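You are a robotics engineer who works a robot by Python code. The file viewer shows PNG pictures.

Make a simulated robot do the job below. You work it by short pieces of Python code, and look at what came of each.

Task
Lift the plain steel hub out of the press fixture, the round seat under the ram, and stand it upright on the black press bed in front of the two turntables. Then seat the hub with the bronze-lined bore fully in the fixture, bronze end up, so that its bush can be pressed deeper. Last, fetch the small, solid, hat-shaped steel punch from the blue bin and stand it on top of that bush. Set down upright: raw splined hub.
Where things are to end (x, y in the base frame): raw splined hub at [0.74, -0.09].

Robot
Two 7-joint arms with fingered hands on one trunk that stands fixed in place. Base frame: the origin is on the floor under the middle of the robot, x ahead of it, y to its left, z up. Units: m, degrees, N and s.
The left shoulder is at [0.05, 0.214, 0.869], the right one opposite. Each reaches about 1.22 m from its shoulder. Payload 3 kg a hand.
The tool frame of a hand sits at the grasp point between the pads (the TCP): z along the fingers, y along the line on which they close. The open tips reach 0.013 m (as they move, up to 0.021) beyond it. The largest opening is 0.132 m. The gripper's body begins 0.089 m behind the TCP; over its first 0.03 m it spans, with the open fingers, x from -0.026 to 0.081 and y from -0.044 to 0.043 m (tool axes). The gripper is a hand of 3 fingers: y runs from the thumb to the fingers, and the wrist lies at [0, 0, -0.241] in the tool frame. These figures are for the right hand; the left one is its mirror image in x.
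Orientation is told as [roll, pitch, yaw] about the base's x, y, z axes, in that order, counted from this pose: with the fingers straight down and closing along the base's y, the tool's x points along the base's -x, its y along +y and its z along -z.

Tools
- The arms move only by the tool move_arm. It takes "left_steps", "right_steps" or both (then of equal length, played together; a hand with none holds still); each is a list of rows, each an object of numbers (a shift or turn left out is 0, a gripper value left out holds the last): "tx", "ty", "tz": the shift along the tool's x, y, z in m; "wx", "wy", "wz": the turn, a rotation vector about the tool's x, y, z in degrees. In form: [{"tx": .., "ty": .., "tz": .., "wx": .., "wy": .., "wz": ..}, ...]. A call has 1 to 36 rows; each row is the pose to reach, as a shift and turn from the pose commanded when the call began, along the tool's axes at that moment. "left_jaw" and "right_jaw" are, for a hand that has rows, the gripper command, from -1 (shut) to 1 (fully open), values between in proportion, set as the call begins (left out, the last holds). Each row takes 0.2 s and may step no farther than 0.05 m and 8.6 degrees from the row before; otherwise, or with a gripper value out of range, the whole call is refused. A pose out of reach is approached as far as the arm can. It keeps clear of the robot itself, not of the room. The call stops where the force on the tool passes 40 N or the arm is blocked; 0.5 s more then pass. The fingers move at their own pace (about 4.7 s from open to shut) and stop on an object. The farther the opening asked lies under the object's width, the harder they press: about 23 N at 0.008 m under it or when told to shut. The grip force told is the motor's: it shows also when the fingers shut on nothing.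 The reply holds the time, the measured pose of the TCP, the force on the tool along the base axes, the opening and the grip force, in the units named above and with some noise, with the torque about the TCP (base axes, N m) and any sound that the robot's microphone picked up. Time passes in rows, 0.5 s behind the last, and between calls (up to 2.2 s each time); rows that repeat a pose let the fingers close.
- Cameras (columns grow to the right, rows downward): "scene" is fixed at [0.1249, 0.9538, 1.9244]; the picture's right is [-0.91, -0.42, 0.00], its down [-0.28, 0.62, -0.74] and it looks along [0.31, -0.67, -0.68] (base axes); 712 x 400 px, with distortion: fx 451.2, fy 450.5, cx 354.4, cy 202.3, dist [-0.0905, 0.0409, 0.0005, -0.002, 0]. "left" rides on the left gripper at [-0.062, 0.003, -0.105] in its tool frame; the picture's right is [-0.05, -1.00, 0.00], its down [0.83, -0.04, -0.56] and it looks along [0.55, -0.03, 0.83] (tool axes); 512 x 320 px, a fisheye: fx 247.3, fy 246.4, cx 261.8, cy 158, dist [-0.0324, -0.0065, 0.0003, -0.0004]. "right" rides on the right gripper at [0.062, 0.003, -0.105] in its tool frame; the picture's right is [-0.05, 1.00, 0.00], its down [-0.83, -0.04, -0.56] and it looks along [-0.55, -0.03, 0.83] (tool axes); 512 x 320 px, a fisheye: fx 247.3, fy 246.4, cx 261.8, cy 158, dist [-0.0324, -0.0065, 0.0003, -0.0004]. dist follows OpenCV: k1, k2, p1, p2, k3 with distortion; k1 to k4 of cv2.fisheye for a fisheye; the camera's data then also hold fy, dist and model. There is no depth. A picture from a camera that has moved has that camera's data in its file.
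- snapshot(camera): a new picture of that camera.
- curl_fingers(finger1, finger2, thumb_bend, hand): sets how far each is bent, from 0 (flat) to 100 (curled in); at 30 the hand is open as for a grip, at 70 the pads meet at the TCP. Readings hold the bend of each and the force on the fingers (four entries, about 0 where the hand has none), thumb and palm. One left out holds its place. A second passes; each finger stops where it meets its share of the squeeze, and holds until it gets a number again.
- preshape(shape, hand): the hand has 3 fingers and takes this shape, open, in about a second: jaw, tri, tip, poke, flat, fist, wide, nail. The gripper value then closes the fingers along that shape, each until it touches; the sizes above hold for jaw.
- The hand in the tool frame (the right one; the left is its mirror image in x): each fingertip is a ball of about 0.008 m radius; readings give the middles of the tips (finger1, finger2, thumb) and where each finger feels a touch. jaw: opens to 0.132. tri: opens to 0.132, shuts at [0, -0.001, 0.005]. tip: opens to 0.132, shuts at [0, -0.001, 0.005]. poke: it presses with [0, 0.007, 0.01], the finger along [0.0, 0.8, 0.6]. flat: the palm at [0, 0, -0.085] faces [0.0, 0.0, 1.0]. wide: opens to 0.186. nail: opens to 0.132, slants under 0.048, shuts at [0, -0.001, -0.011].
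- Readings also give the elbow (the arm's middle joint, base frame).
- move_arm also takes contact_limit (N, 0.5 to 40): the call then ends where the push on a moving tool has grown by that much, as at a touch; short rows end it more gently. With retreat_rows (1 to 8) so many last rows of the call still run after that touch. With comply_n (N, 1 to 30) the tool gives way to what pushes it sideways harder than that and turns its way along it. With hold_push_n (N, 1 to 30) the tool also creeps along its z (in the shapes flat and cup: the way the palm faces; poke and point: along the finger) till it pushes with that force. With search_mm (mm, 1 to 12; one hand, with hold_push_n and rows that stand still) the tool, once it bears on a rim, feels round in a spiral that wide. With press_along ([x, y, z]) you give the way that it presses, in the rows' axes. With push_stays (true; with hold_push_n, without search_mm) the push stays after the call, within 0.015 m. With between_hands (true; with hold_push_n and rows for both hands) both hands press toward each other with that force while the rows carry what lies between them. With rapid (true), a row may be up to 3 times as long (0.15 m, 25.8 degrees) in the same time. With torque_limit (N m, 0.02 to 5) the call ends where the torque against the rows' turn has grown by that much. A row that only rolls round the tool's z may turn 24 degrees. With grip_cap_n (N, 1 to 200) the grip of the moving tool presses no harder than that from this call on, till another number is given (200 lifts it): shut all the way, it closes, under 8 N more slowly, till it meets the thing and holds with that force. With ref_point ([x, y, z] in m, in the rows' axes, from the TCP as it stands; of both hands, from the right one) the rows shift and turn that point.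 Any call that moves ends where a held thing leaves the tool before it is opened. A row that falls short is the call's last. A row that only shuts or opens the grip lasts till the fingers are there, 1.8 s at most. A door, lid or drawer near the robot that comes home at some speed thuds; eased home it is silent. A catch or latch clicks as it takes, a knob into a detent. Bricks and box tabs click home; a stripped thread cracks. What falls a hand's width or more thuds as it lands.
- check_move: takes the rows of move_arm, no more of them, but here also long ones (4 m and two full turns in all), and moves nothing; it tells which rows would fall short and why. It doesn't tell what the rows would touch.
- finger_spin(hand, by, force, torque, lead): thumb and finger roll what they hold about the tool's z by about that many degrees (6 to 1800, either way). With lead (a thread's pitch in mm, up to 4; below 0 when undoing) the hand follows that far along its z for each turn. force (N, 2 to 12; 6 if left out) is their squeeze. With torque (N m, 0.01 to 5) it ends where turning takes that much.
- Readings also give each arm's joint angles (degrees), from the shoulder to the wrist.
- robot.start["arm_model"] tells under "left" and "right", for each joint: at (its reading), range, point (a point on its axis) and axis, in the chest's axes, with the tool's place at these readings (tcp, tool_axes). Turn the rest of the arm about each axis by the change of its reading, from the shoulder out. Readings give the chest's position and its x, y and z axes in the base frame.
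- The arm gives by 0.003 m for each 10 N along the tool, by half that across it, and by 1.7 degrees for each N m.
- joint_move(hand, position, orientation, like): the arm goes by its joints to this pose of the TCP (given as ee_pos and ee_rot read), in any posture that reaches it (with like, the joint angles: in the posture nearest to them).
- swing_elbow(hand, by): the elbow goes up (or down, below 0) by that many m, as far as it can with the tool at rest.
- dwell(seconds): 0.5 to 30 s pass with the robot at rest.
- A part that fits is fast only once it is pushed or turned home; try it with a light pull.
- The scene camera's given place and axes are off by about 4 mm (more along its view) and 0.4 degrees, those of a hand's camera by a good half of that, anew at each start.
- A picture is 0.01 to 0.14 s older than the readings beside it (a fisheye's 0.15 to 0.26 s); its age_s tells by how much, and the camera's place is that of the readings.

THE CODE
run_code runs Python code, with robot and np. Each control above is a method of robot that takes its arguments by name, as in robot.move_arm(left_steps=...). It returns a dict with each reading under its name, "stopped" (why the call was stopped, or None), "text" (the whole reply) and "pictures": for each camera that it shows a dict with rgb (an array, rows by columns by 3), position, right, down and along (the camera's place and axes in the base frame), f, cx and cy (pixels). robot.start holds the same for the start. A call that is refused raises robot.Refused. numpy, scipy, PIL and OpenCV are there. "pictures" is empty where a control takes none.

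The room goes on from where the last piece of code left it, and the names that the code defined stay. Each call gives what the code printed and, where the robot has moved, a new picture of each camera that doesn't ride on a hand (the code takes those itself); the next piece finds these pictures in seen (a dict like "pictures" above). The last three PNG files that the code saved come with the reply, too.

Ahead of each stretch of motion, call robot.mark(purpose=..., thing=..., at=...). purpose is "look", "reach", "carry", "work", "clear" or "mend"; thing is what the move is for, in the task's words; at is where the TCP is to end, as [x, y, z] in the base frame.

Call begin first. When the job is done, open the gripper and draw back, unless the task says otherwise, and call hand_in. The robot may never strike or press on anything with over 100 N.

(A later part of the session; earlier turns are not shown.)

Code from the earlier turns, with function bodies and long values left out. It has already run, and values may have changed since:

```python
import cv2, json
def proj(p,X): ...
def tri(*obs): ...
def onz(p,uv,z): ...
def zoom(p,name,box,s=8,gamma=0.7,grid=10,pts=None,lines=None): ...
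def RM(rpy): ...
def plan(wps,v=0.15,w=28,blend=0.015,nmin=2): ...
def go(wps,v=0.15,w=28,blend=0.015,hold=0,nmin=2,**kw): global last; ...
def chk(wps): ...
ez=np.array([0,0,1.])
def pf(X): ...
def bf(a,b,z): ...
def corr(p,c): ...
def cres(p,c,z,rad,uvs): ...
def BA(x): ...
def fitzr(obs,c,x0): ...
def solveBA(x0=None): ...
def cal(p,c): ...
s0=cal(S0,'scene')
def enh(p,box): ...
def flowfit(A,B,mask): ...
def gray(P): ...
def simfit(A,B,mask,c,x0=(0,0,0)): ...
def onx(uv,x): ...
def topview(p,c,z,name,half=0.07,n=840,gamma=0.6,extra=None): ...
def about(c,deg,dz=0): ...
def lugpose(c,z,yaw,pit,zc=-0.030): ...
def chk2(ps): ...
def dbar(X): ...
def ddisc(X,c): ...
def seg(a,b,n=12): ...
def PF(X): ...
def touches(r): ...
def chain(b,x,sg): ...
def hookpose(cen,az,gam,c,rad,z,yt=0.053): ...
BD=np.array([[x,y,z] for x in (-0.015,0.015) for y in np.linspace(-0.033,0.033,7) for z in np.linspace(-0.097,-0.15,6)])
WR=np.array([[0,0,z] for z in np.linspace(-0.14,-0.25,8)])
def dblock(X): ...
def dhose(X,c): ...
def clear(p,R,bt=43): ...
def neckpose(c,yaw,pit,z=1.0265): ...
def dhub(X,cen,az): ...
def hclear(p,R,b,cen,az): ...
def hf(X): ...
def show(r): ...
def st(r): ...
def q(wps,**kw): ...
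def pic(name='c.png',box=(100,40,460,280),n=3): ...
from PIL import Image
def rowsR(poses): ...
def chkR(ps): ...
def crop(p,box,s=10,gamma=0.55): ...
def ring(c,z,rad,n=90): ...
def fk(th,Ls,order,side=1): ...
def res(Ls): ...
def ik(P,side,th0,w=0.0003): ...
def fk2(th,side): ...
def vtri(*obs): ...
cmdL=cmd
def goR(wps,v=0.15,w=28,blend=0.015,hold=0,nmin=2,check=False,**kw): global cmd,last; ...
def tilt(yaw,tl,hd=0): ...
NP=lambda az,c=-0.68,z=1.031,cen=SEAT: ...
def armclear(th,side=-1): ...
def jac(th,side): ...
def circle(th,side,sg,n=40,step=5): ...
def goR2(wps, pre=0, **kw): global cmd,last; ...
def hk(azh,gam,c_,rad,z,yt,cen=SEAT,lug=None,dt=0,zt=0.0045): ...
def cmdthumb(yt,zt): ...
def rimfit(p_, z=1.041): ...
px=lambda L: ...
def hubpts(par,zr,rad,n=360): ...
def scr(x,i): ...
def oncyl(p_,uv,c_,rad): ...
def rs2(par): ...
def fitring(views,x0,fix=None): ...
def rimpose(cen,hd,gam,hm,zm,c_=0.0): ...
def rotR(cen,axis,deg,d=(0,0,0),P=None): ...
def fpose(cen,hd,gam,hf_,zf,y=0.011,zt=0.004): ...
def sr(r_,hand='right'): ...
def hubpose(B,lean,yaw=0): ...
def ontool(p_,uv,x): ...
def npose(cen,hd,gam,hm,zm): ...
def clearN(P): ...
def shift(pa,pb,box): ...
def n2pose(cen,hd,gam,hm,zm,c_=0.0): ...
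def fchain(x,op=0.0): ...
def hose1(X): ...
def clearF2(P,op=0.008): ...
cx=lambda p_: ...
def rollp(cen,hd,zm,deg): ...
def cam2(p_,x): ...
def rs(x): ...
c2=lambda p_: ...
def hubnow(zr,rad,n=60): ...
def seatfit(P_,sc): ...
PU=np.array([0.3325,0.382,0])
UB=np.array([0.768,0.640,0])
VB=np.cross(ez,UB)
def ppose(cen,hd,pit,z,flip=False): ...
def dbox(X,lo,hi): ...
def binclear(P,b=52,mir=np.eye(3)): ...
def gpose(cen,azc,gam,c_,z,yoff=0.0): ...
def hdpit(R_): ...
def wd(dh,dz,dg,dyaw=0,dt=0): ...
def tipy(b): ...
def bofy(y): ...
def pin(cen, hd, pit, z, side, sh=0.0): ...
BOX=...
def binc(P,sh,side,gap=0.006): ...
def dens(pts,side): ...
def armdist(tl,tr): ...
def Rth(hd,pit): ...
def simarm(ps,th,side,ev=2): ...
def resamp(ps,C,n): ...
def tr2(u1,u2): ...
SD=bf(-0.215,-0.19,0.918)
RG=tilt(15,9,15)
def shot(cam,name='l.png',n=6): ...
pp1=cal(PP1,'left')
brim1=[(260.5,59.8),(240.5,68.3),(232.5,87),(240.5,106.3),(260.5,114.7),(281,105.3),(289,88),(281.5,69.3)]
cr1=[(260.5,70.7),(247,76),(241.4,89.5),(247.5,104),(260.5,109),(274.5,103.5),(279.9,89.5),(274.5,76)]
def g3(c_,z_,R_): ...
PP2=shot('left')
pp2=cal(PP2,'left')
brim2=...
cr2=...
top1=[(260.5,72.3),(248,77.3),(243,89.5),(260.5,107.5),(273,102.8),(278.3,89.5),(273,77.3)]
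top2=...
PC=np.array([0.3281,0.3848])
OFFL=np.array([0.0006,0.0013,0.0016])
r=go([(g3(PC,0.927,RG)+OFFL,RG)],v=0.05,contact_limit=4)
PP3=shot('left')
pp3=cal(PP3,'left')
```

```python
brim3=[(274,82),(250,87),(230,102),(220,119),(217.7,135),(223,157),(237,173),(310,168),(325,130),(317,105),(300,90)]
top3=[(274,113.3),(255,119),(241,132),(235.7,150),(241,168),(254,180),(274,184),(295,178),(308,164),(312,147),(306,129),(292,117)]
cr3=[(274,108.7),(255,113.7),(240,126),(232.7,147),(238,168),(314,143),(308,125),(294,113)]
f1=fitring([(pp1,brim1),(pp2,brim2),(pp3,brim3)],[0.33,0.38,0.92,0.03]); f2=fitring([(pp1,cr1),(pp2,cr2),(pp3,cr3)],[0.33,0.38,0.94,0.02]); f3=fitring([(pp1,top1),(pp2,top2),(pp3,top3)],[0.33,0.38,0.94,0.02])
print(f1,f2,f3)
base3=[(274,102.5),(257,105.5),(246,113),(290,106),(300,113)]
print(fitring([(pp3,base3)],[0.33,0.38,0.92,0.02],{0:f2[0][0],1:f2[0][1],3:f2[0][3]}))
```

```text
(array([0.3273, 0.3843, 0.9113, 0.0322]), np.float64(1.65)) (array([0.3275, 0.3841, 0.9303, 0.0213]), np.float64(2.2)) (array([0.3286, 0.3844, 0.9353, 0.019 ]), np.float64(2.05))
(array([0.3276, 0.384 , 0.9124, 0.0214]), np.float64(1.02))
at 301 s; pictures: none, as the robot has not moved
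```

```python
r=go([(cmdL['p']+np.array([-0.0007,-0.0003,-0.003]),RG)],nmin=1,v=0.05,hold=5,left_jaw=2*0.026/0.132-1,grip_cap_n=200); sr(r,'left')
PP4=shot('left')
```

```text
stopped: None t 302.0
   left_ee_pos [0.3291, 0.3856, 0.9314]
   left_ee_rot [-0.1, -8.6, 15.0]
   left_force [-1.7, -1.9, 2.3]
   left_wrist_torque [0.06, 0.03, -0.01]
   left_opening 0.0374
   left_grasp_force 23.2
   left_shape jaw
   left_bend [60.0, 60.0, 59.0]
   left_finger forces [9.5, 10.5, 0.1, 0.1, 20.2, 0.0]
   left_fingertips [[-0.0116, 0.025, 0.0044], [0.0117, 0.024, 0.0042], [-0.0007, -0.0266, 0.0033]]
   left_touch [[-0.009, 0.0202, 0.0038], [0.0097, 0.0196, 0.005], [-0.0005, -0.0201, 0.0025]]
   left_joint angles [34.4, -2.7, -1.2, 36.6, 9.6, 11.3, 62.9]
   left_elbow [0.1642, 0.2857, 1.4138]
   cmd [0.3274 0.385  0.9305] [ 0. -9. 15.]
t 302.0 stop None [0.3291, 0.3856, 0.9314] [-0.1, -8.6, 15.0] gam -0.1 err [ 1.8 -0.1  0.9] [-0.1 -0.4 -0. ]
  F [-2.1  1.4  2.3] None T [ 0.07 -0.01 -0.01] ff [9.5, 10.5, 0.1, 0.1, 20.2, 0.0] grip 23.2 open 0.0374 bend [60.0, 60.0, 59.0] []
    [ 0.0133 -0.0255  0.9287] [0.025  0.0044] [-2.7  4.8  0.2]
    [-0.0098 -0.0245  0.9255] [0.024  0.0042] [ 2.1  4.4 -0.5]
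    [0.0024 0.0261 0.9283] [-0.0266  0.0033] [-0.3 -6.5  0.7]
  joints [34.4, -2.7, -1.2, 36.6, 9.6, 11.3, 62.9] (array([690., 667., 752., 852.]), 685, 781)
  !! left hand out of reach, approached as far as the arm can: row 3 (row 3: joint 4 at its end (1 is at the shoulder); short by 0.003 m and 0.0 degrees)
at 302 s; pictures: scene, l.png
```

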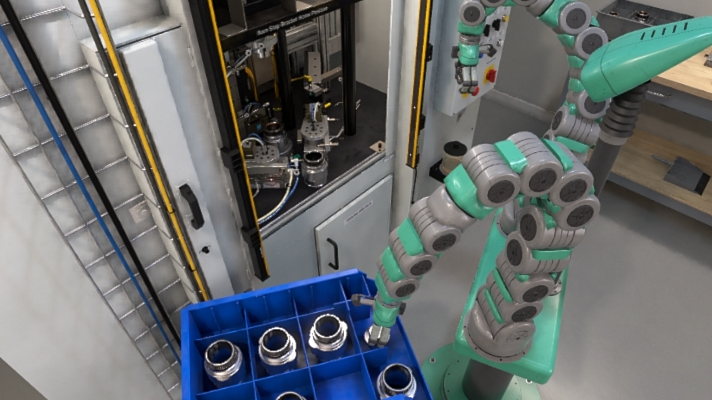

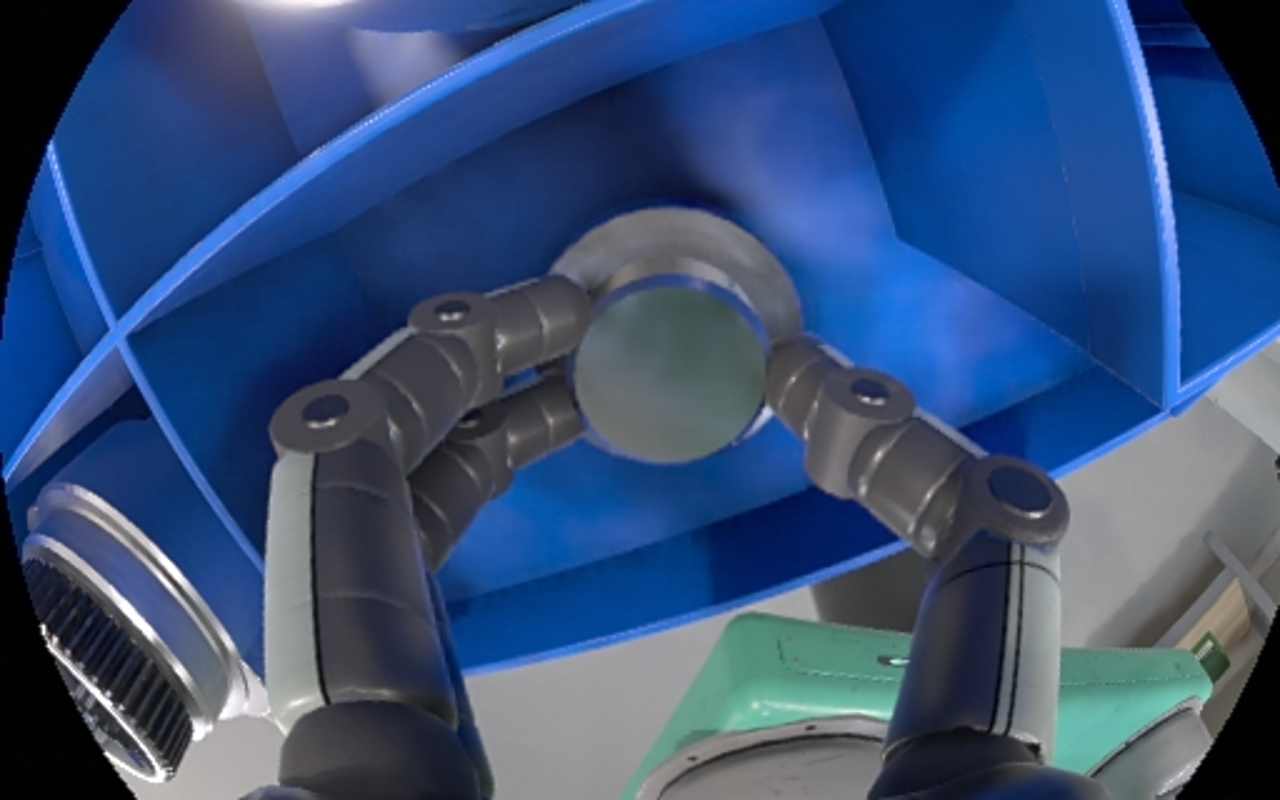

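```python
robot.mark(purpose='carry',thing='hat-shaped steel punch',at=[float(SD[0]),float(SD[1]),0.947])
cmdL['p']=np.array(r['left_ee_pos'],float); cmdL['R']=RM(r['left_ee_rot']); RG=cmdL['R'].copy(); ZG=cmdL['p'][2]
r=go([(cmdL['p']+np.array([0.001,0.0005,0.03]),RG)],v=0.06,hold=2); sr(r,'left')
PP5=shot('left')
def pair(a_,b_,box,name,s=5):
    ims=[cv2.resize(np.asarray(p_['rgb'],np.float32)[box[1]:box[3],box[0]:box[2]],None,fx=s,fy=s,interpolation=cv2.INTER_CUBIC) for p_ in (a_,b_)]
    ims.append(np.dstack([ims[0].mean(2),ims[1].mean(2),ims[1].mean(2)]))
    Image.fromarray((255*(np.clip(np.hstack(ims),0,255)/255)**0.8).astype(np.uint8)).save(name)
pair(PP4,PP5,(205,70,335,200),'a.png',4)
```

```text
stopped: None t 303.5
   left_ee_pos [0.3301, 0.3862, 0.9603]
   left_ee_rot [-0.2, -8.6, 15.0]
   left_force [-0.9, -0.9, -6.6]
   left_mean force [0.12, 0.48, -6.36]
   left_wrist_torque [-0.01, 0.02, 0.01]
   left_opening 0.036
   left_grasp_force 23.3
   left_shape jaw
   left_bend [60.0, 60.0, 59.0]
   left_finger forces [9.7, 9.9, 0.1, 0.0, 18.9, 0.0]
   left_fingertips [[-0.0118, 0.0249, 0.0049], [0.0117, 0.0257, 0.0051], [-0.0007, -0.0266, 0.0033]]
   left_touch [[-0.009, 0.0204, 0.0039], [0.0092, 0.0207, 0.005], [-0.0006, -0.0201, 0.0025]]
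   left_joint angles [34.6, -3.6, -1.7, 35.6, 9.8, 13.5, 63.0]
   left_elbow [0.1514, 0.2715, 1.4255]
   cmd [0.3301 0.3861 0.9614] [-0.1 -8.6 15. ]
t 303.5 stop None [0.3301, 0.3862, 0.9603] [-0.2, -8.6, 15.0] gam -0.2 err [ 0.  -0.1 -1.1] [-0.1  0.  -0. ]
  F [-1.1  0.6 -6.6] [ 0.2 -0.4 -6.4] T [-0.   -0.02  0.01] ff [9.7, 9.9, 0.1, 0.0, 18.9, 0.0] grip 23.3 open 0.036 bend [60.0, 60.0, 59.0] []
    [ 0.0147 -0.0257  0.9571] [0.0249 0.0049] [-2.9  4.5  0.6]
    [-0.0085 -0.0265  0.9534] [0.0257 0.0051] [2.5 5.  0.5]
    [0.0035 0.0258 0.9572] [-0.0266  0.0033] [-0.2 -6.5  0.8]
  joints [34.6, -3.6, -1.7, 35.6, 9.8, 13.5, 63.0] (array([687., 664., 749., 852.]), 679, 783)
at 304 s; pictures: scene, l.png, a.png
```

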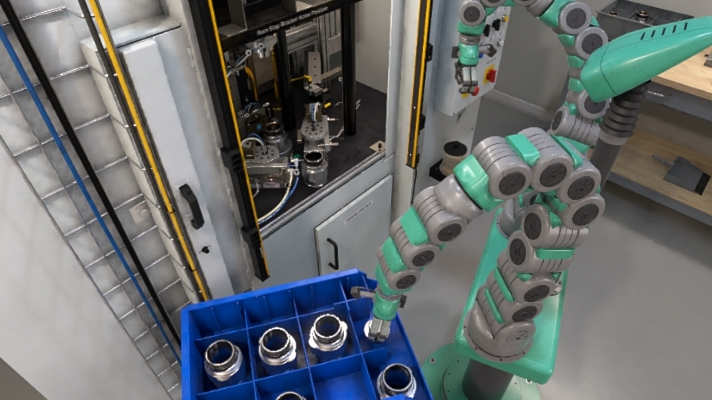

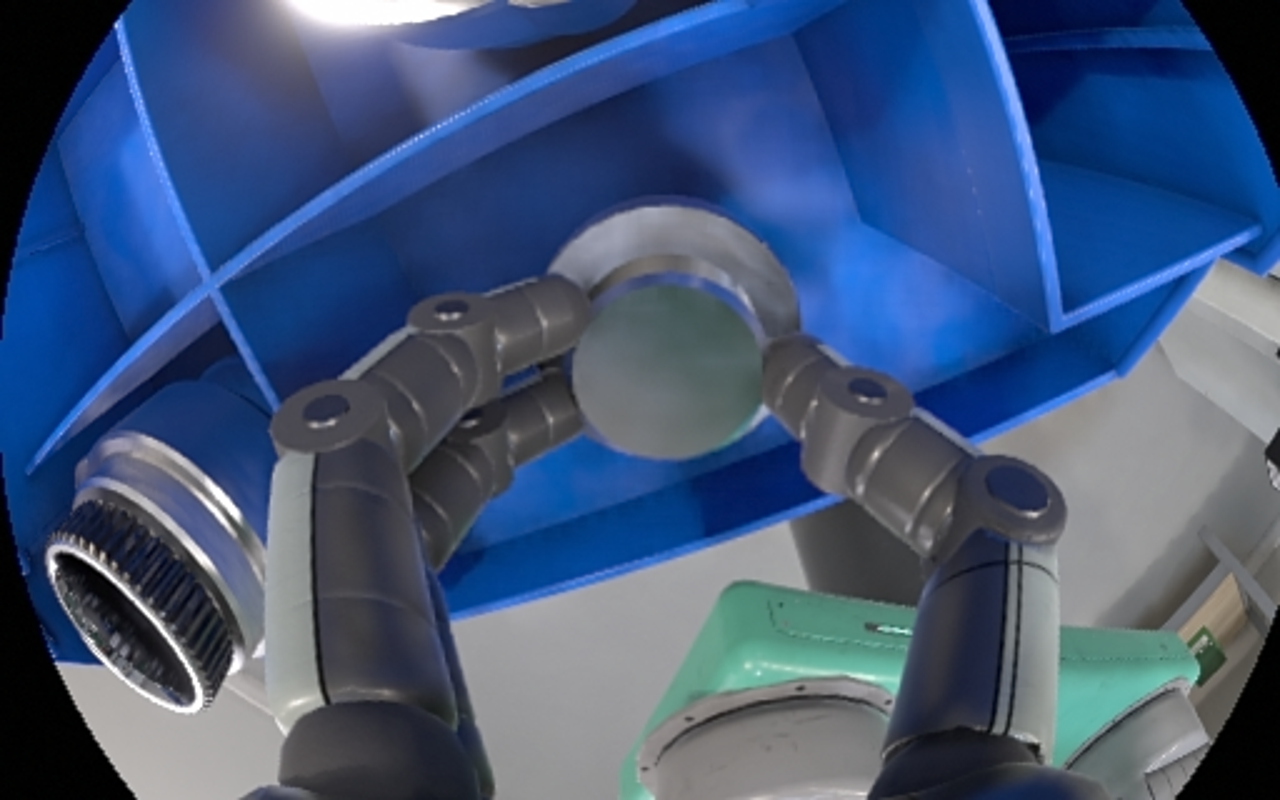

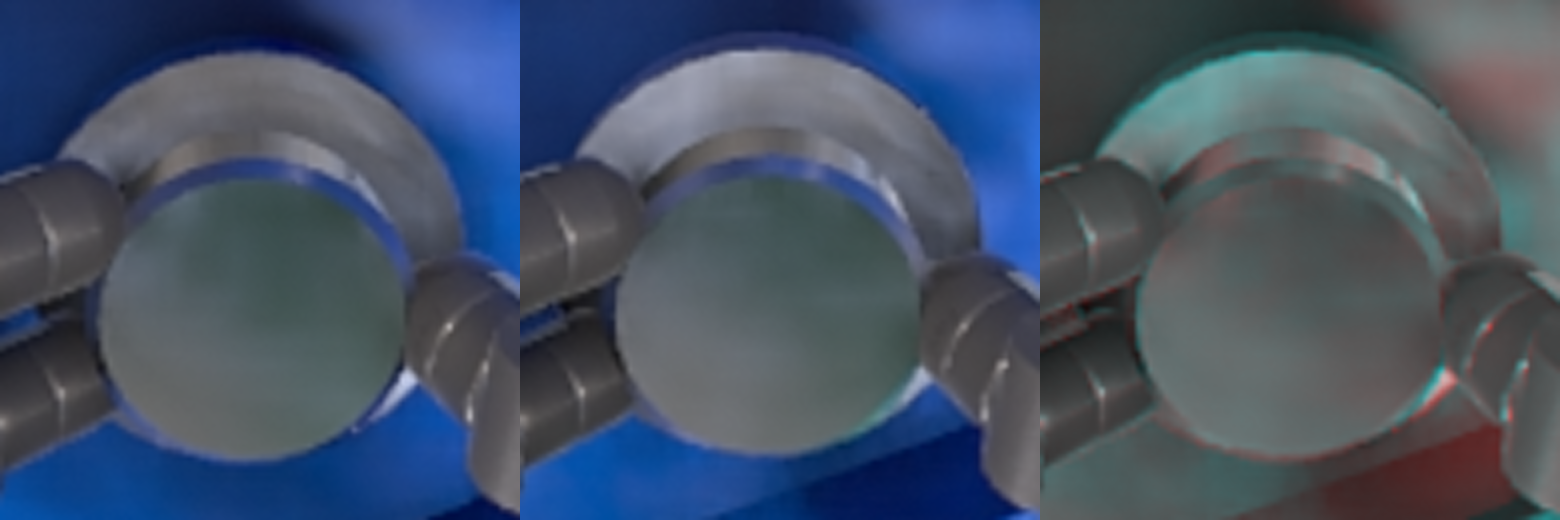

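```python
def dseg(X,a_,b_):
    a_,b_=np.array(a_,float),np.array(b_,float); t_=np.clip((X-a_)@(b_-a_)/((b_-a_)@(b_-a_)),0,1); return np.linalg.norm(X-a_-t_[:,None]*(b_-a_),axis=1)
def dwall(X,a_,b_,top,rad=0): return np.hypot(np.maximum(dseg(X[:,:2],a_,b_)-rad,0),np.maximum(X[:,2]-top,0))
CAML=np.array([[x_,y_,z_] for x_ in (-0.045,-0.065,-0.085) for y_ in (-0.018,0.003,0.024) for z_ in (-0.089,-0.11,-0.135)])
NAMES=['stud','plate','arm','disc','hose','col','jamb','curt','rawhub','lip','hose2']
def bedc(P,b_=59,punch=None):
    parts=[chain(b_,0,-1),chain(b_,0.012,1),chain(b_,-0.012,1),(BD,np.full(len(BD),0.013)),(WR,np.linspace(0.04,0.055,8)),(CAML,np.zeros(len(CAML)))]
    if punch is not None: parts.append((punch,np.zeros(len(punch))))
    S_=np.vstack([p_[0] for p_ in parts]); rad=np.concatenate([p_[1] for p_ in parts]); X=PF(P[0]+S_@P[1].T)
    D=[dseg(X,[-0.2176,-0.108,1.014],[-0.2,-0.085,1.014])-0.005,dwall(X,[-0.21,-0.076],[-0.0655,-0.196],1.027),dwall(X,[-0.135,-0.132],[-0.033,-0.209],1.05),dwall(X,[-0.118,-0.087],[-0.119,-0.087],1.042,0.047),
       dwall(X,[-0.118,-0.087],[-0.04,-0.17],1.115,0.01),dwall(X,[-0.137,-0.241],[-0.138,-0.241],2,0.019),dwall(X,[-0.289,-0.278],[-0.32,-0.278],2),dwall(X,[-0.379,-0.29],[-0.409,-0.29],2),dwall(X,[-0.2225,0.01],[-0.222,0.01],1.03,0.055),dwall(X,[-0.28,0.3],[-0.28,-0.3],0.935,0.018),dwall(X,[-0.102,0.113],[0,0.19],1.115,0.01)]
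    return np.array([int(1000*(d_-rad).min()) for d_ in D])
PUT=(np.vstack([ring(PC+[0.001,0.001],z_,0.033,16) for z_ in (0.895,0.912)])-np.array([0.3291,0.3856,ZG]))@RG
SD=bf(-0.215,-0.188,0.918)
def Rl(hd,ex_=0): return tilt(hd,8.6+ex_,hd)
ZD=ZG+(0.918-0.897)
CAR=[(np.array([0.333,0.386,1.085]),RG),(np.array([0.42,0.28,1.12]),Rl(5,1)),(bf(-0.40,0.06,1.12),Rl(-10,4)),(bf(-0.275,-0.14,1.09),Rl(-14,7)),(bf(-0.23,-0.187,1.035),Rl(-12,4)),(bf(-0.215,-0.188,ZD+0.022),Rl(-10,0))]
ps=plan(CAR,0.16,25,0.02,2); print(len(ps)); chk2(ps)
tl=np.array(r['left_joint angles']); trn=np.array(r['right_joint angles']); print(NAMES)
for i,P_ in enumerate(ps):
    tl,e1=ik(P_,1,tl,1e-4)
    Xb_=(P_[0]+PUT@P_[1].T-PU)@np.array([UB,VB,ez]).T
    if i%2==1 or i>len(ps)-8: print(P_[0].round(3),round(e1*1000,1),tl.round(),round(armdist(tl,trn),2),armclear(tl,1)[0].min(),bedc(P_,59,PUT) if i>15 else int(1000*min(dbox(Xb_,*b_).min() for b_ in BOX)))
print(bedc((bf(-0.215,-0.188,ZD),Rl(-10,0)),55,PUT))
```

```text
33
every row is in reach
['stud', 'plate', 'arm', 'disc', 'hose', 'col', 'jamb', 'curt', 'rawhub', 'lip', 'hose2']
[0.331 0.386 0.992] 0.0 [35. -4. -2. 34.  9. 16. 64.] 0.41 662.0 25
[0.333 0.386 1.054] 0.0 [35. -5. -2. 31.  8. 21. 65.] 0.4 660.0 30
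[0.353 0.362 1.092] 0.0 [31. -5. -3. 30.  9. 23. 68.] 0.41 649.0 56
[0.391 0.316 1.108] 0.0 [23. -5. -5. 28. 12. 24. 72.] 0.41 619.0 52
[0.428 0.268 1.119] 0.0 [15. -3. -6. 27. 15. 25. 75.] 0.42 580.0 62
[0.463 0.217 1.12 ] 0.0 [ 9. -2. -8. 26. 18. 25. 79.] 0.42 532.0 71
[0.498 0.166 1.12 ] 0.0 [ 4. -1. -9. 24. 20. 25. 82.] 0.42 481.0 114
[0.533 0.115 1.12 ] 0.0 [  1.   1. -10.  22.  22.  25.  85.] 0.42 433.0 170
[0.569 0.064 1.12 ] 0.0 [ -2.   3. -11.  20.  22.  26.  88.] 0.39 387.0 [266 255 344 287 316 378 324 316 151 184 284]
[0.598 0.01  1.118] 0.0 [ -4.   6. -12.  17.  22.  27.  93.] 0.36 341.0 [207 195 283 228 259 319 272 273 101 160 249]
[ 0.614 -0.049  1.111] 0.0 [ -7.   7. -13.  15.  22.  27.  98.] 0.32 288.0 [150 140 226 177 210 258 214 222  67 144 231]
[ 0.629 -0.109  1.103] 0.0 [ -9.  10. -14.  12.  20.  28. 105.] 0.28 234.0 [ 97  93 173 130 165 197 158 173  51 133 228]
[ 0.643 -0.169  1.095] 0.0 [-13.  13. -13.   9.  16.  29. 111.] 0.25 175.0 [ 58  64 125  96 131 135 106 122  56 121 239]
[ 0.651 -0.197  1.088] 0.0 [-16.  14. -13.   7.  13.  30. 114.] 0.23 147.0 [ 46  59 107  83 120 106  81 101  68 113 243]
[ 0.66  -0.222  1.074] 0.0 [-19.  16. -12.   5.   9.  31. 117.] 0.23 123.0 [ 34  58  92  75 107  79  63  87  78  99 247]
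[ 0.67  -0.243  1.055] 0.0 [-23.  19. -10.   3.   4.  33. 119.] 0.22 104.0 [ 29  60  81  69  90  55  47  81  85  80 252]
[ 0.679 -0.26   1.032] 0.0 [-28.  21.  -7.   0.   0.  34. 119.] 0.22 90.0 [ 34  56  75  65  76  36  34  82  86  58 256]
[ 0.687 -0.267  1.004] 0.0 [-31.  23.  -5.  -1.  -2.  36. 119.] 0.22 89.0 [ 22  47  66  57  66  28  32  92  80  32 255]
[ 0.692 -0.27   0.984] 0.0 [-34.  24.  -3.  -3.  -3.  36. 119.] 0.22 92.0 [ 15  40  45  52  60  26  35 100  79  17 253]
[ 0.694 -0.27   0.974] 0.0 [-36.  25.  -2.  -4.  -4.  37. 118.] 0.22 93.0 [ 11  38  35  42  58  26  37 104  79  14 252]
[ 11  33  25  28  58  26  37 104  75  14 249]
at 304 s; pictures: scene
```

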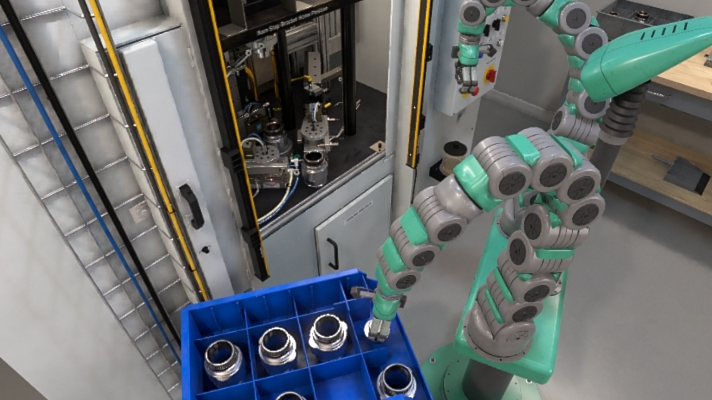

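```python
AZ=-10; CEN=SD[:2].copy()
import io,contextlib
def goL(*a,**k):
    with contextlib.redirect_stdout(io.StringIO()): r_=go(*a,**k)
    sr(r_,'left'); return r_
r=goL(CAR[:4]+[(bf(-0.25,-0.166,1.06),Rl(-13,5.5))],v=0.16,w=25,blend=0.02)
PP6=shot('left'); pair(PP5,PP6,(205,70,335,200),'a.png',4)
```

```text
t 309.8 stop None [0.6654, -0.2372, 1.0603] [0.1, -14.2, -13.1] gam 0.1 err [-2.6 -1.   0.3] [ 0.1  0.1 -0.1]
  F [-0.6  0.5 -5.4] None T [ 0.02 -0.05  0.01] ff [10.3, 10.7, 0.0, 0.1, 20.1, 0.1] grip 22.6 open 0.036 bend [60.0, 60.0, 59.0] []
    [-0.0201 -0.052   1.0585] [0.0249 0.0049] [-3.6  4.1 -0.5]
    [-0.0431 -0.0525  1.0529] [0.0242 0.0047] [2.7 4.  0.4]
    [-0.034  -0.0012  1.0572] [-0.0266  0.0033] [ 0.1 -6.1 -0.4]
  joints [-13.0, 19.1, -15.1, 0.9, 9.4, 34.2, 120.9] (array([139., 151., 108., 173.]), 191, 233)
at 310 s; pictures: scene, l.png, a.png
```

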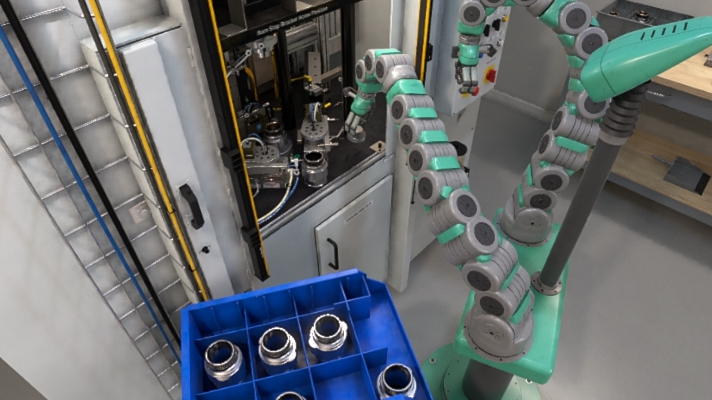

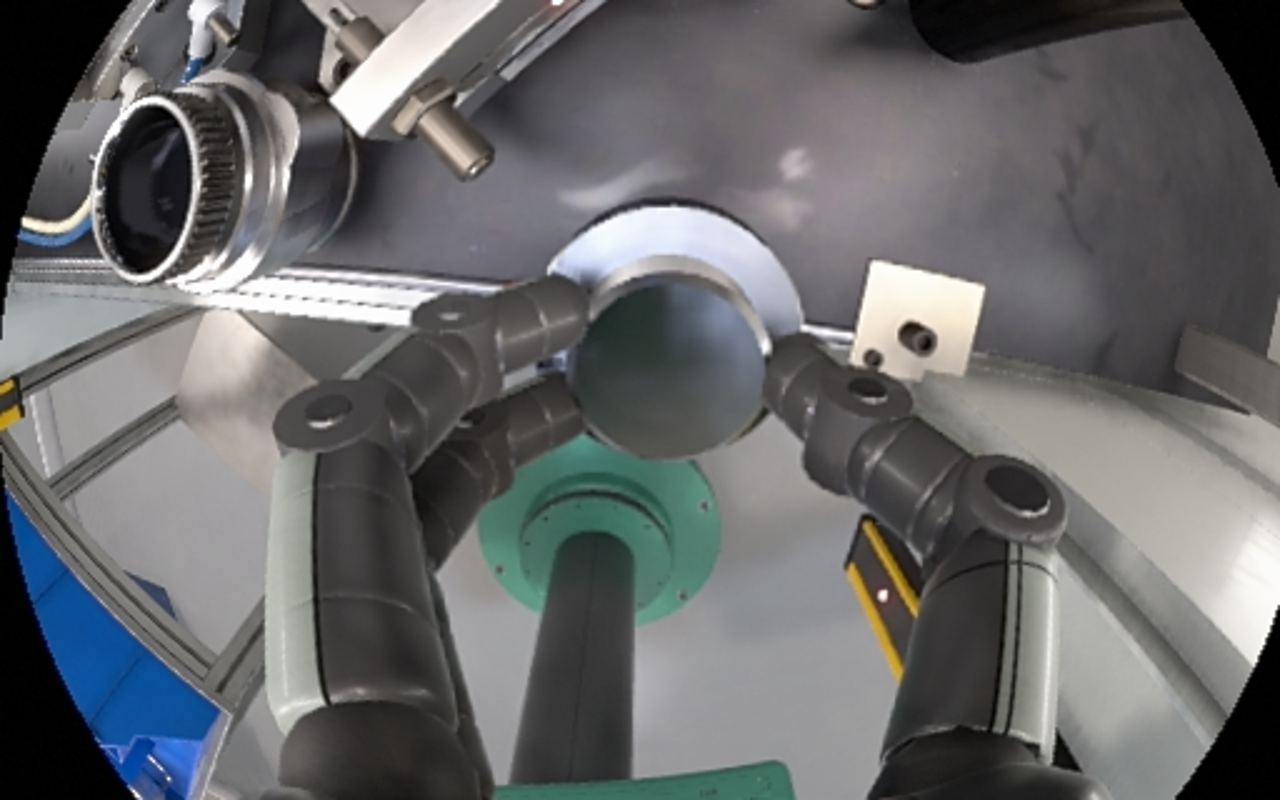

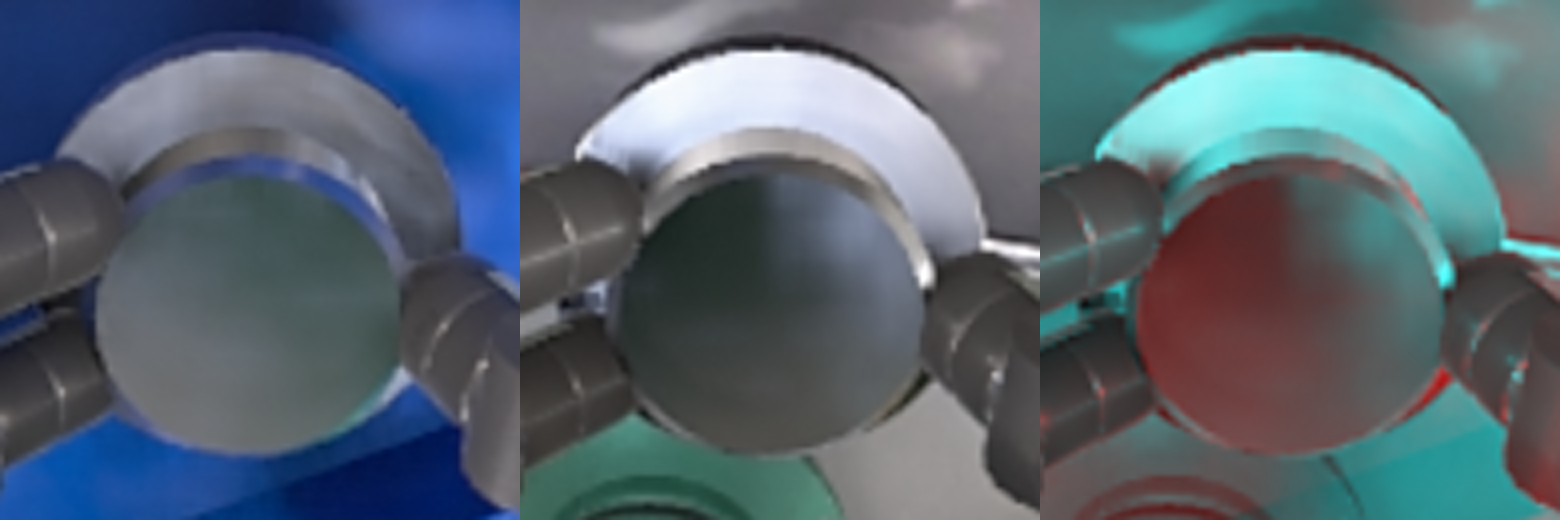

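```python
pp6=cal(PP6,'left')
print('stud',pf(onz(pp6,(192,65),1.014)),'bracket',pf(onz(pp6,(348,103),0.935)),'jamb foot',pf(onz(pp6,(368,149),0.935)),pf(onz(pp6,(364,165),0.935)),'lip',pf(onz(pp6,(190,112),0.925)),pf(onz(pp6,(330,130),0.925)))
DN=[(bf(-0.228,-0.186,1.025),Rl(-12,3.5)),(bf(-0.215,-0.188,ZD+0.012),Rl(-10,0))]
ps=plan(DN+[(bf(-0.215,-0.188,ZD-0.01),Rl(-10,0))],0.08,25,0.01,2); chk2(ps)
tl=simarm(ps,r['left_joint angles'],1)
print(PF(fk2(tl,1)[0][-5:]).round(3))
zoom(pp6,'a.png',(205,65,335,200),7,0.8,10)
```

```text
stud [-0.2134 -0.1103  1.014 ] bracket [-0.2297 -0.2511  0.935 ] jamb foot [-0.2756 -0.2872  0.935 ] [-0.295  -0.2876  0.935 ] lip [-0.264  -0.0878  0.925 ] [-0.2634 -0.2405  0.925 ]
every row is in reach
[ 0.672 -0.247  1.049] 0.0 [-16.  20. -14.   0.   7.  35. 121.] (array([137., 149., 101., 162.]), 189, 218)
[ 0.681 -0.262  1.026] 0.0 [-23.  22. -10.  -1.   2.  36. 121.] (array([131., 146.,  90., 142.]), 190, 191)
[ 0.687 -0.267  0.999] 0.0 [-26.  23.  -8.  -2.  -0.  36. 121.] (array([134., 147.,  89., 129.]), 197, 162)
[ 0.693 -0.27   0.971] 0.0 [-29.  25.  -6.  -3.  -1.  36. 121.] (array([137., 151.,  92., 119.]), 206, 133)
[ 0.694 -0.27   0.947] 0.0 [-26.  25.  -8.  -2.  -0.  35. 122.] (array([140., 154.,  94., 116.]), 217, 110)
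[ 0.694 -0.27   0.942] 0.0 [-25.  25.  -9.  -2.   0.  35. 122.] (array([140., 155.,  94., 116.]), 220, 106)
[[-0.422 -0.123  1.231]
 [-0.365 -0.15   1.256]
 [-0.301 -0.176  1.239]
 [-0.251 -0.193  1.181]
 [-0.242 -0.192  1.122]]
at 310 s; pictures: scene, a.png
```

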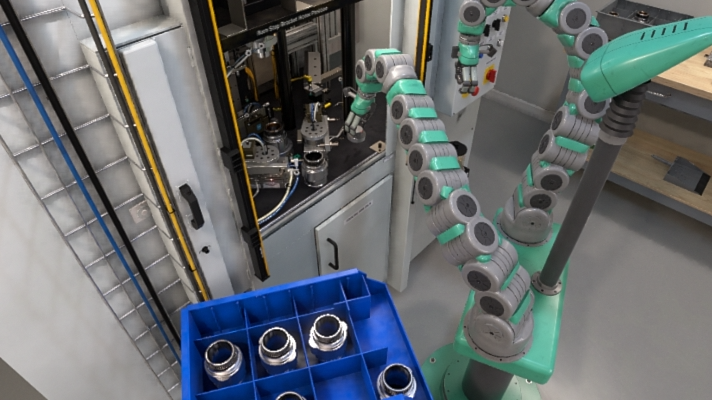

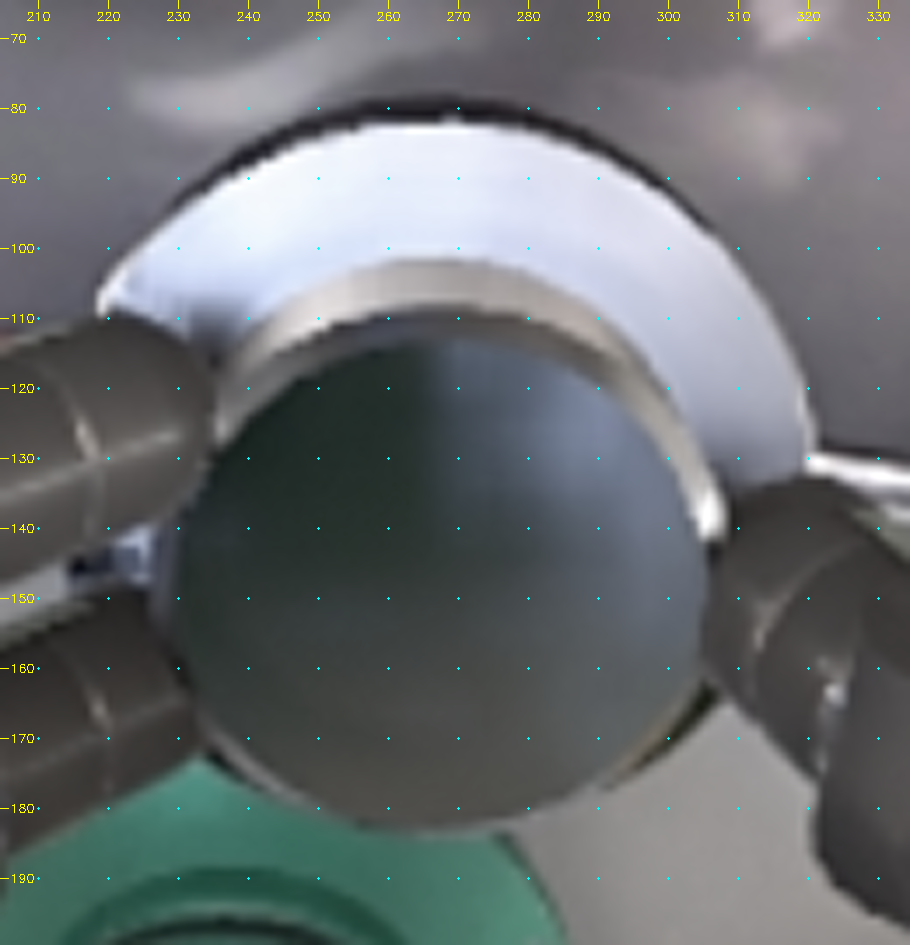

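```python
SD=bf(-0.212,-0.191,0.918); CEN=SD[:2].copy()
DN=[(bf(-0.226,-0.188,1.025),Rl(-12,3.5)),(np.r_[SD[:2],ZD+0.01],Rl(-10,0))]
chk2(DN+[(np.r_[SD[:2],ZD-0.01],Rl(-10,0))])
r=goL(DN,v=0.08,blend=0.01)
if not r['stopped']: r=goL([(np.r_[SD[:2],ZD-0.012],Rl(-10,0))],v=0.012,contact_limit=6)
PP7=shot('left'); pair(PP6,PP7,(205,70,335,200),'a.png',4)
```

```text
every row is in reach
t 312.2 stop None [0.6968, -0.2745, 0.9649] [0.3, -9.1, -9.9] gam 0.3 err [0.8 0.1 2.5] [0.3 0.5 0.1]
  F [ 1.1 -0.6 -5.5] None T [ 0.01 -0.03 -0.01] ff [10.4, 10.5, 0.1, 0.1, 20.0, 0.1] grip 23.2 open 0.036 bend [60.0, 60.0, 59.0] []
    [ 0.0131 -0.0249  0.9621] [0.0249 0.0049] [-3.3  4.6  1.1]
    [-0.0102 -0.0241  0.9585] [0.0242 0.0047] [3.4 4.3 0.4]
    [0.0021 0.0267 0.9616] [-0.0266  0.0033] [ 0.7 -6.4 -0.9]
  joints [-36.6, 25.2, -1.6, -3.1, -4.2, 36.3, 118.2] (array([131., 143.,  89., 113.]), 207, 127)
t 314.1 stop stopped in row 7 (left hand): the force on the tool changed by as much as was asked; the commanded pose now lies on the row's line, as far along as the tool got [0.6969, -0.2739, 0.9544] [0.0, -8.5, -9.9] gam 0.0 err [0. 0. 0.] [0. 0. 0.]
  F [ 0.5  0.8 -4.1] None T [-0.01  0.04  0.  ] ff [10.2, 10.9, 0.1, 0.0, 20.7, 0.0] grip 23.4 open 0.036 bend [60.0, 60.0, 59.0] []
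    [ 0.0131 -0.0254  0.9513] [0.0249 0.0049] [-2.3  5.   0.7]
    [-0.0102 -0.0247  0.948 ] [0.0242 0.0047] [2.7 4.3 0.1]
    [0.001  0.0256 0.951 ] [-0.0261  0.0034] [ 1.3 -5.3 -0.7]
  joints [-36.5, 25.0, -1.5, -2.3, -3.7, 35.6, 118.3] (array([134., 146.,  92., 112.]), 211, 117)
at 314 s; pictures: scene, l.png, a.png
```

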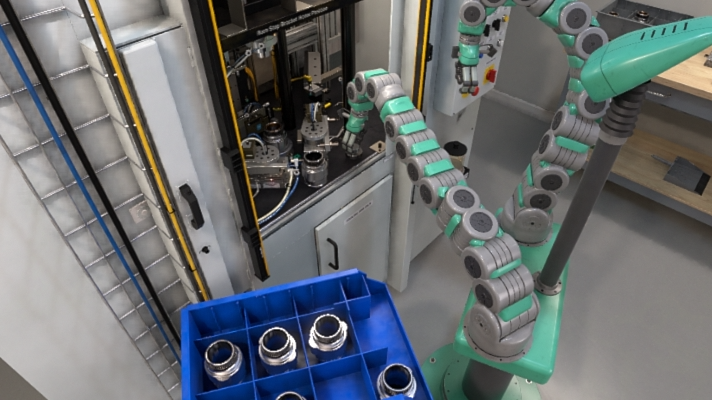

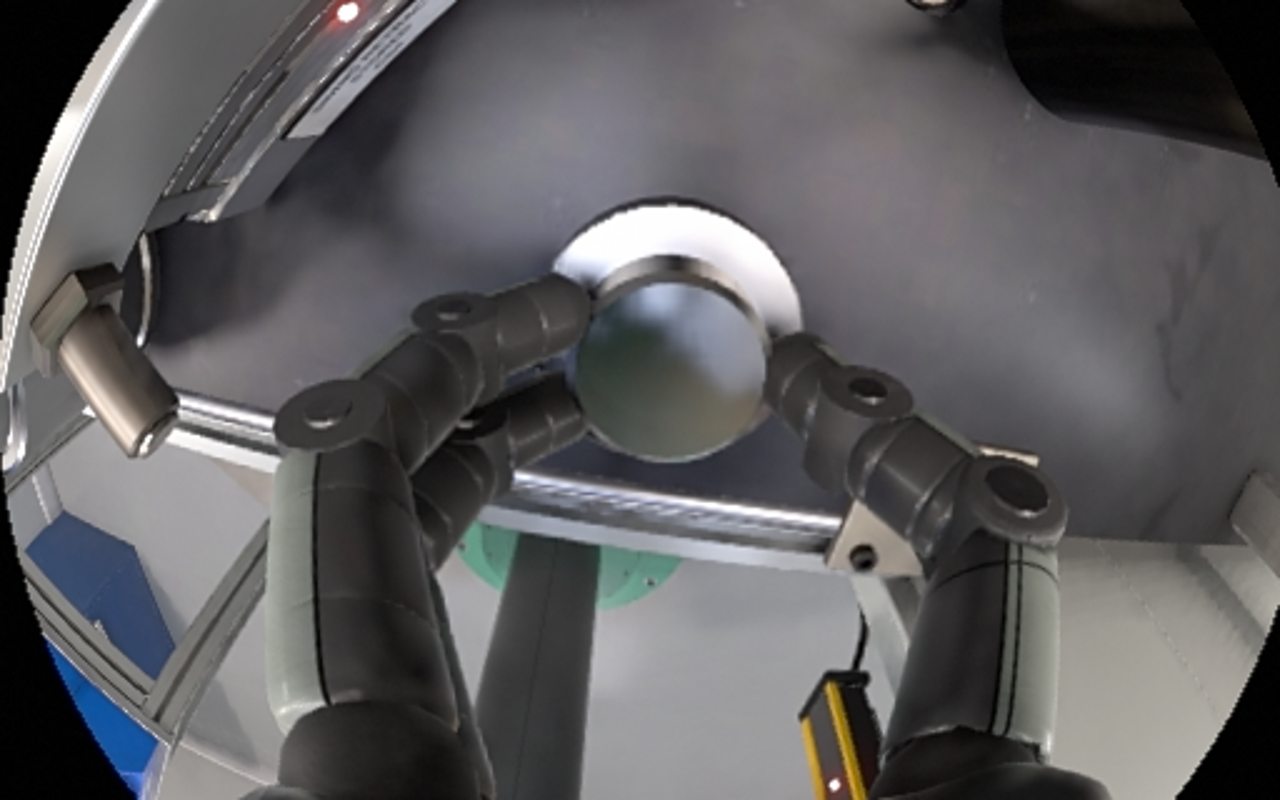

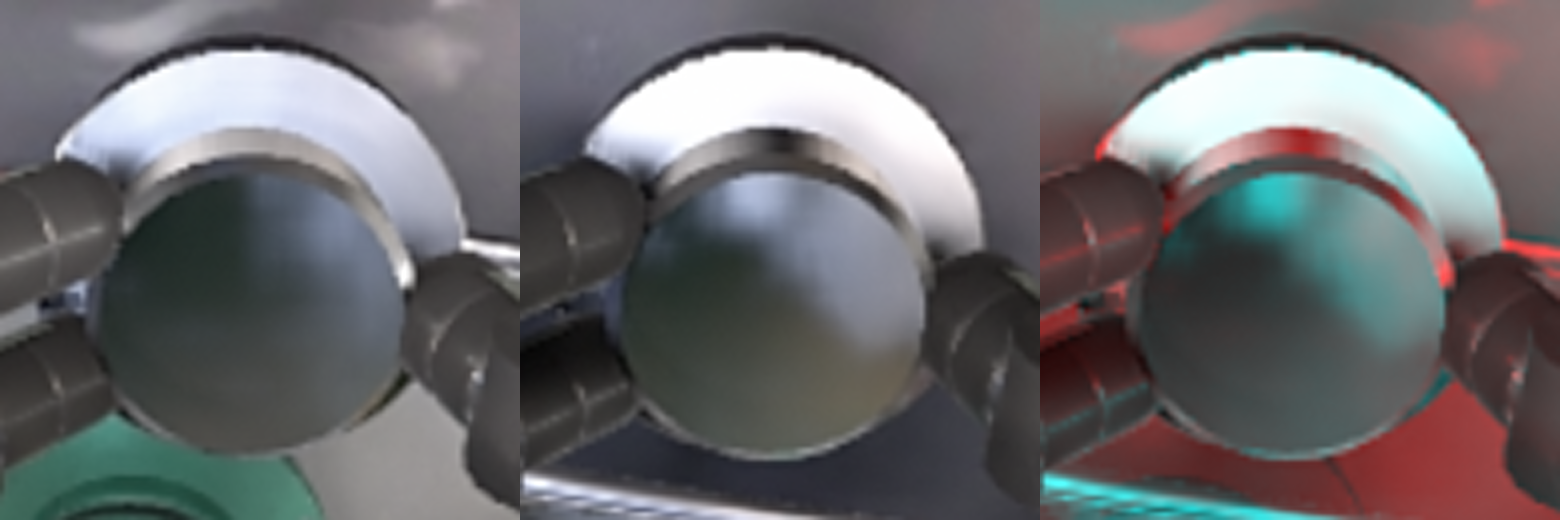

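```python
ZT=cmdL['p'][2]
r=goL([(cmdL['p']-0.008*ez,None)],v=0.01,hold=2)
PP8=shot('left'); pair(PP7,PP8,(205,70,335,200),'a.png',4)
```

```text
t 316.0 stop None [0.6978, -0.2739, 0.9543] [-0.1, -8.9, -9.8] gam -0.1 err [ 0.9 -0.2  7.9] [-0.1  0.4  0.1]
  F [-1.  -0.8  9.1] [-1.  -0.7  8.6] T [0.02 0.02 0.  ] ff [11.3, 12.3, 0.1, 0.0, 21.8, 0.1] grip 22.9 open 0.0363 bend [60.0, 60.0, 59.0] []
    [ 0.0134 -0.0241  0.9523] [0.0234 0.0038] [-1.9  3.3 -0.1]
    [-0.0101 -0.0248  0.9486] [0.0242 0.0038] [ 4.   3.6 -1.3]
    [0.0024 0.0256 0.9519] [-0.0263  0.0025] [ 0.5 -6.6 -1.2]
  joints [-36.5, 24.6, -1.5, -1.5, -3.6, 34.8, 118.5] (array([133., 146.,  91., 112.]), 212, 115)
at 316 s; pictures: scene, l.png, a.png
```

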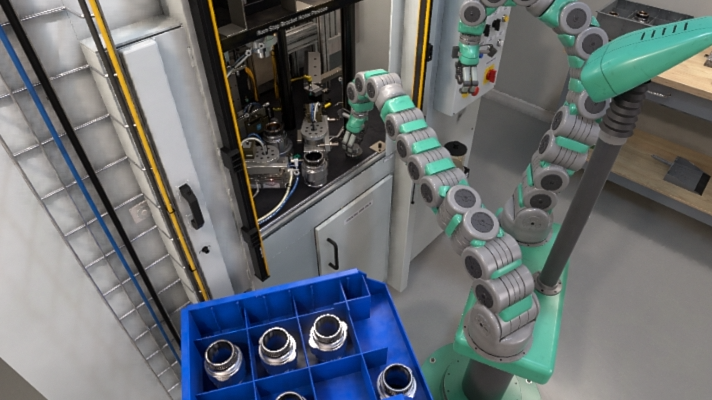

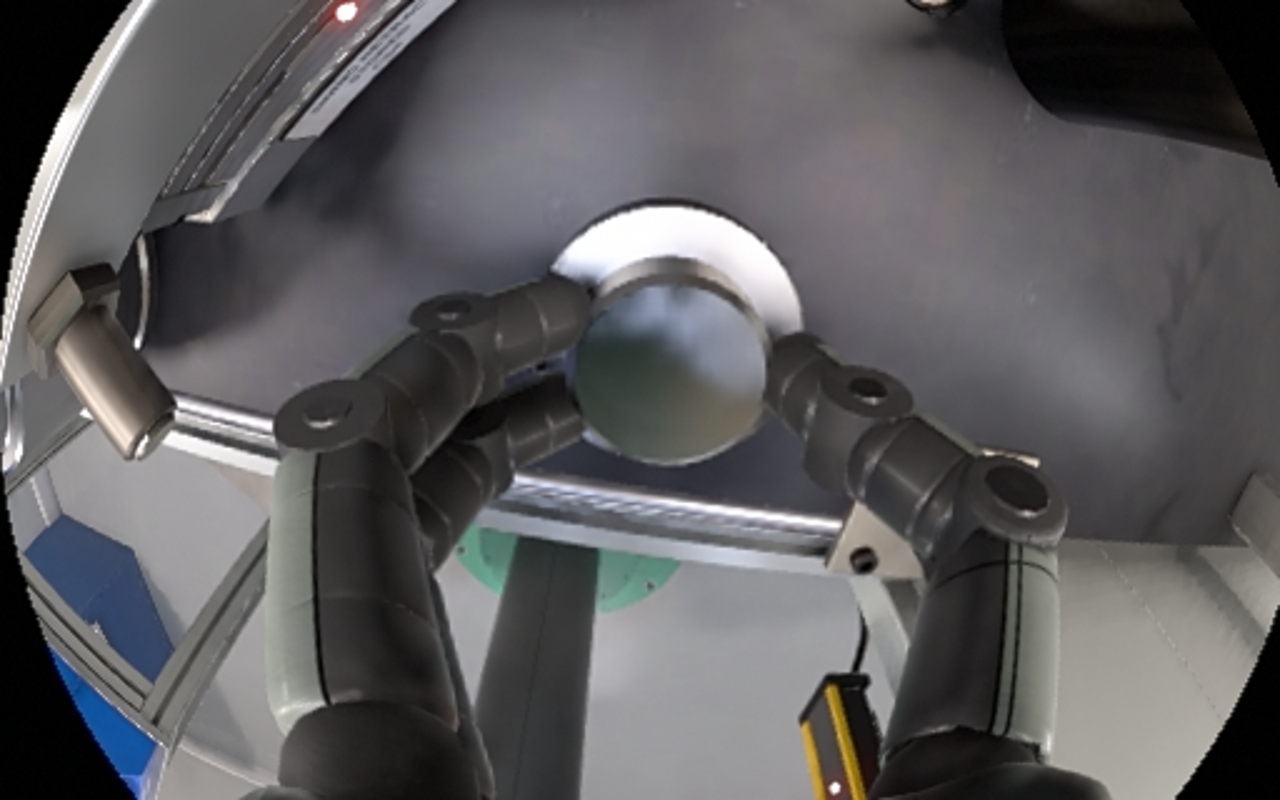

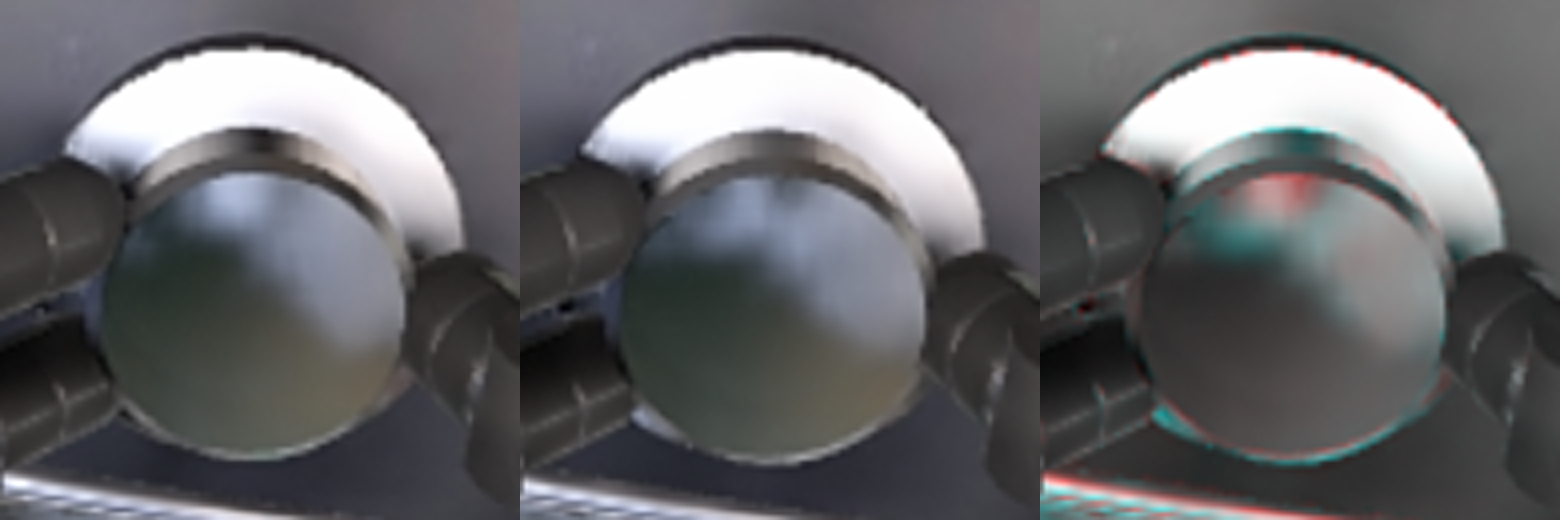

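```python
r=goL([(cmdL['p']-0.009*ez,None)],v=0.012,hold=2)
PP9=shot('left'); pair(PP8,PP9,(205,70,335,200),'a.png',4)
```

```text
t 317.7 stop None [0.6967, -0.2747, 0.9514] [0.0, -9.0, -9.9] gam -0.0 err [-0.1  0.8 14. ] [0.  0.5 0. ]
  F [-1.9 -2.  19.9] [-2.8 -0.6 20.2] T [ 0.14 -0.02 -0.01] ff [13.1, 16.7, 0.0, 0.1, 24.0, 0.1] grip 23.1 open 0.0374 bend [60.0, 60.0, 59.0] []
    [ 0.0132 -0.0248  0.9493] [0.0251 0.004 ] [-3.   5.4  0.1]
    [-0.0101 -0.0247  0.9457] [0.025  0.0039] [ 1.5  4.5 -0.1]
    [0.0013 0.0251 0.9484] [-0.0248  0.0031] [ 1.  -4.6  0.1]
  joints [-36.5, 24.4, -1.6, -1.1, -3.7, 34.4, 118.6] (array([132., 144.,  90., 112.]), 213, 114)
at 318 s; pictures: scene, l.png, a.png
```

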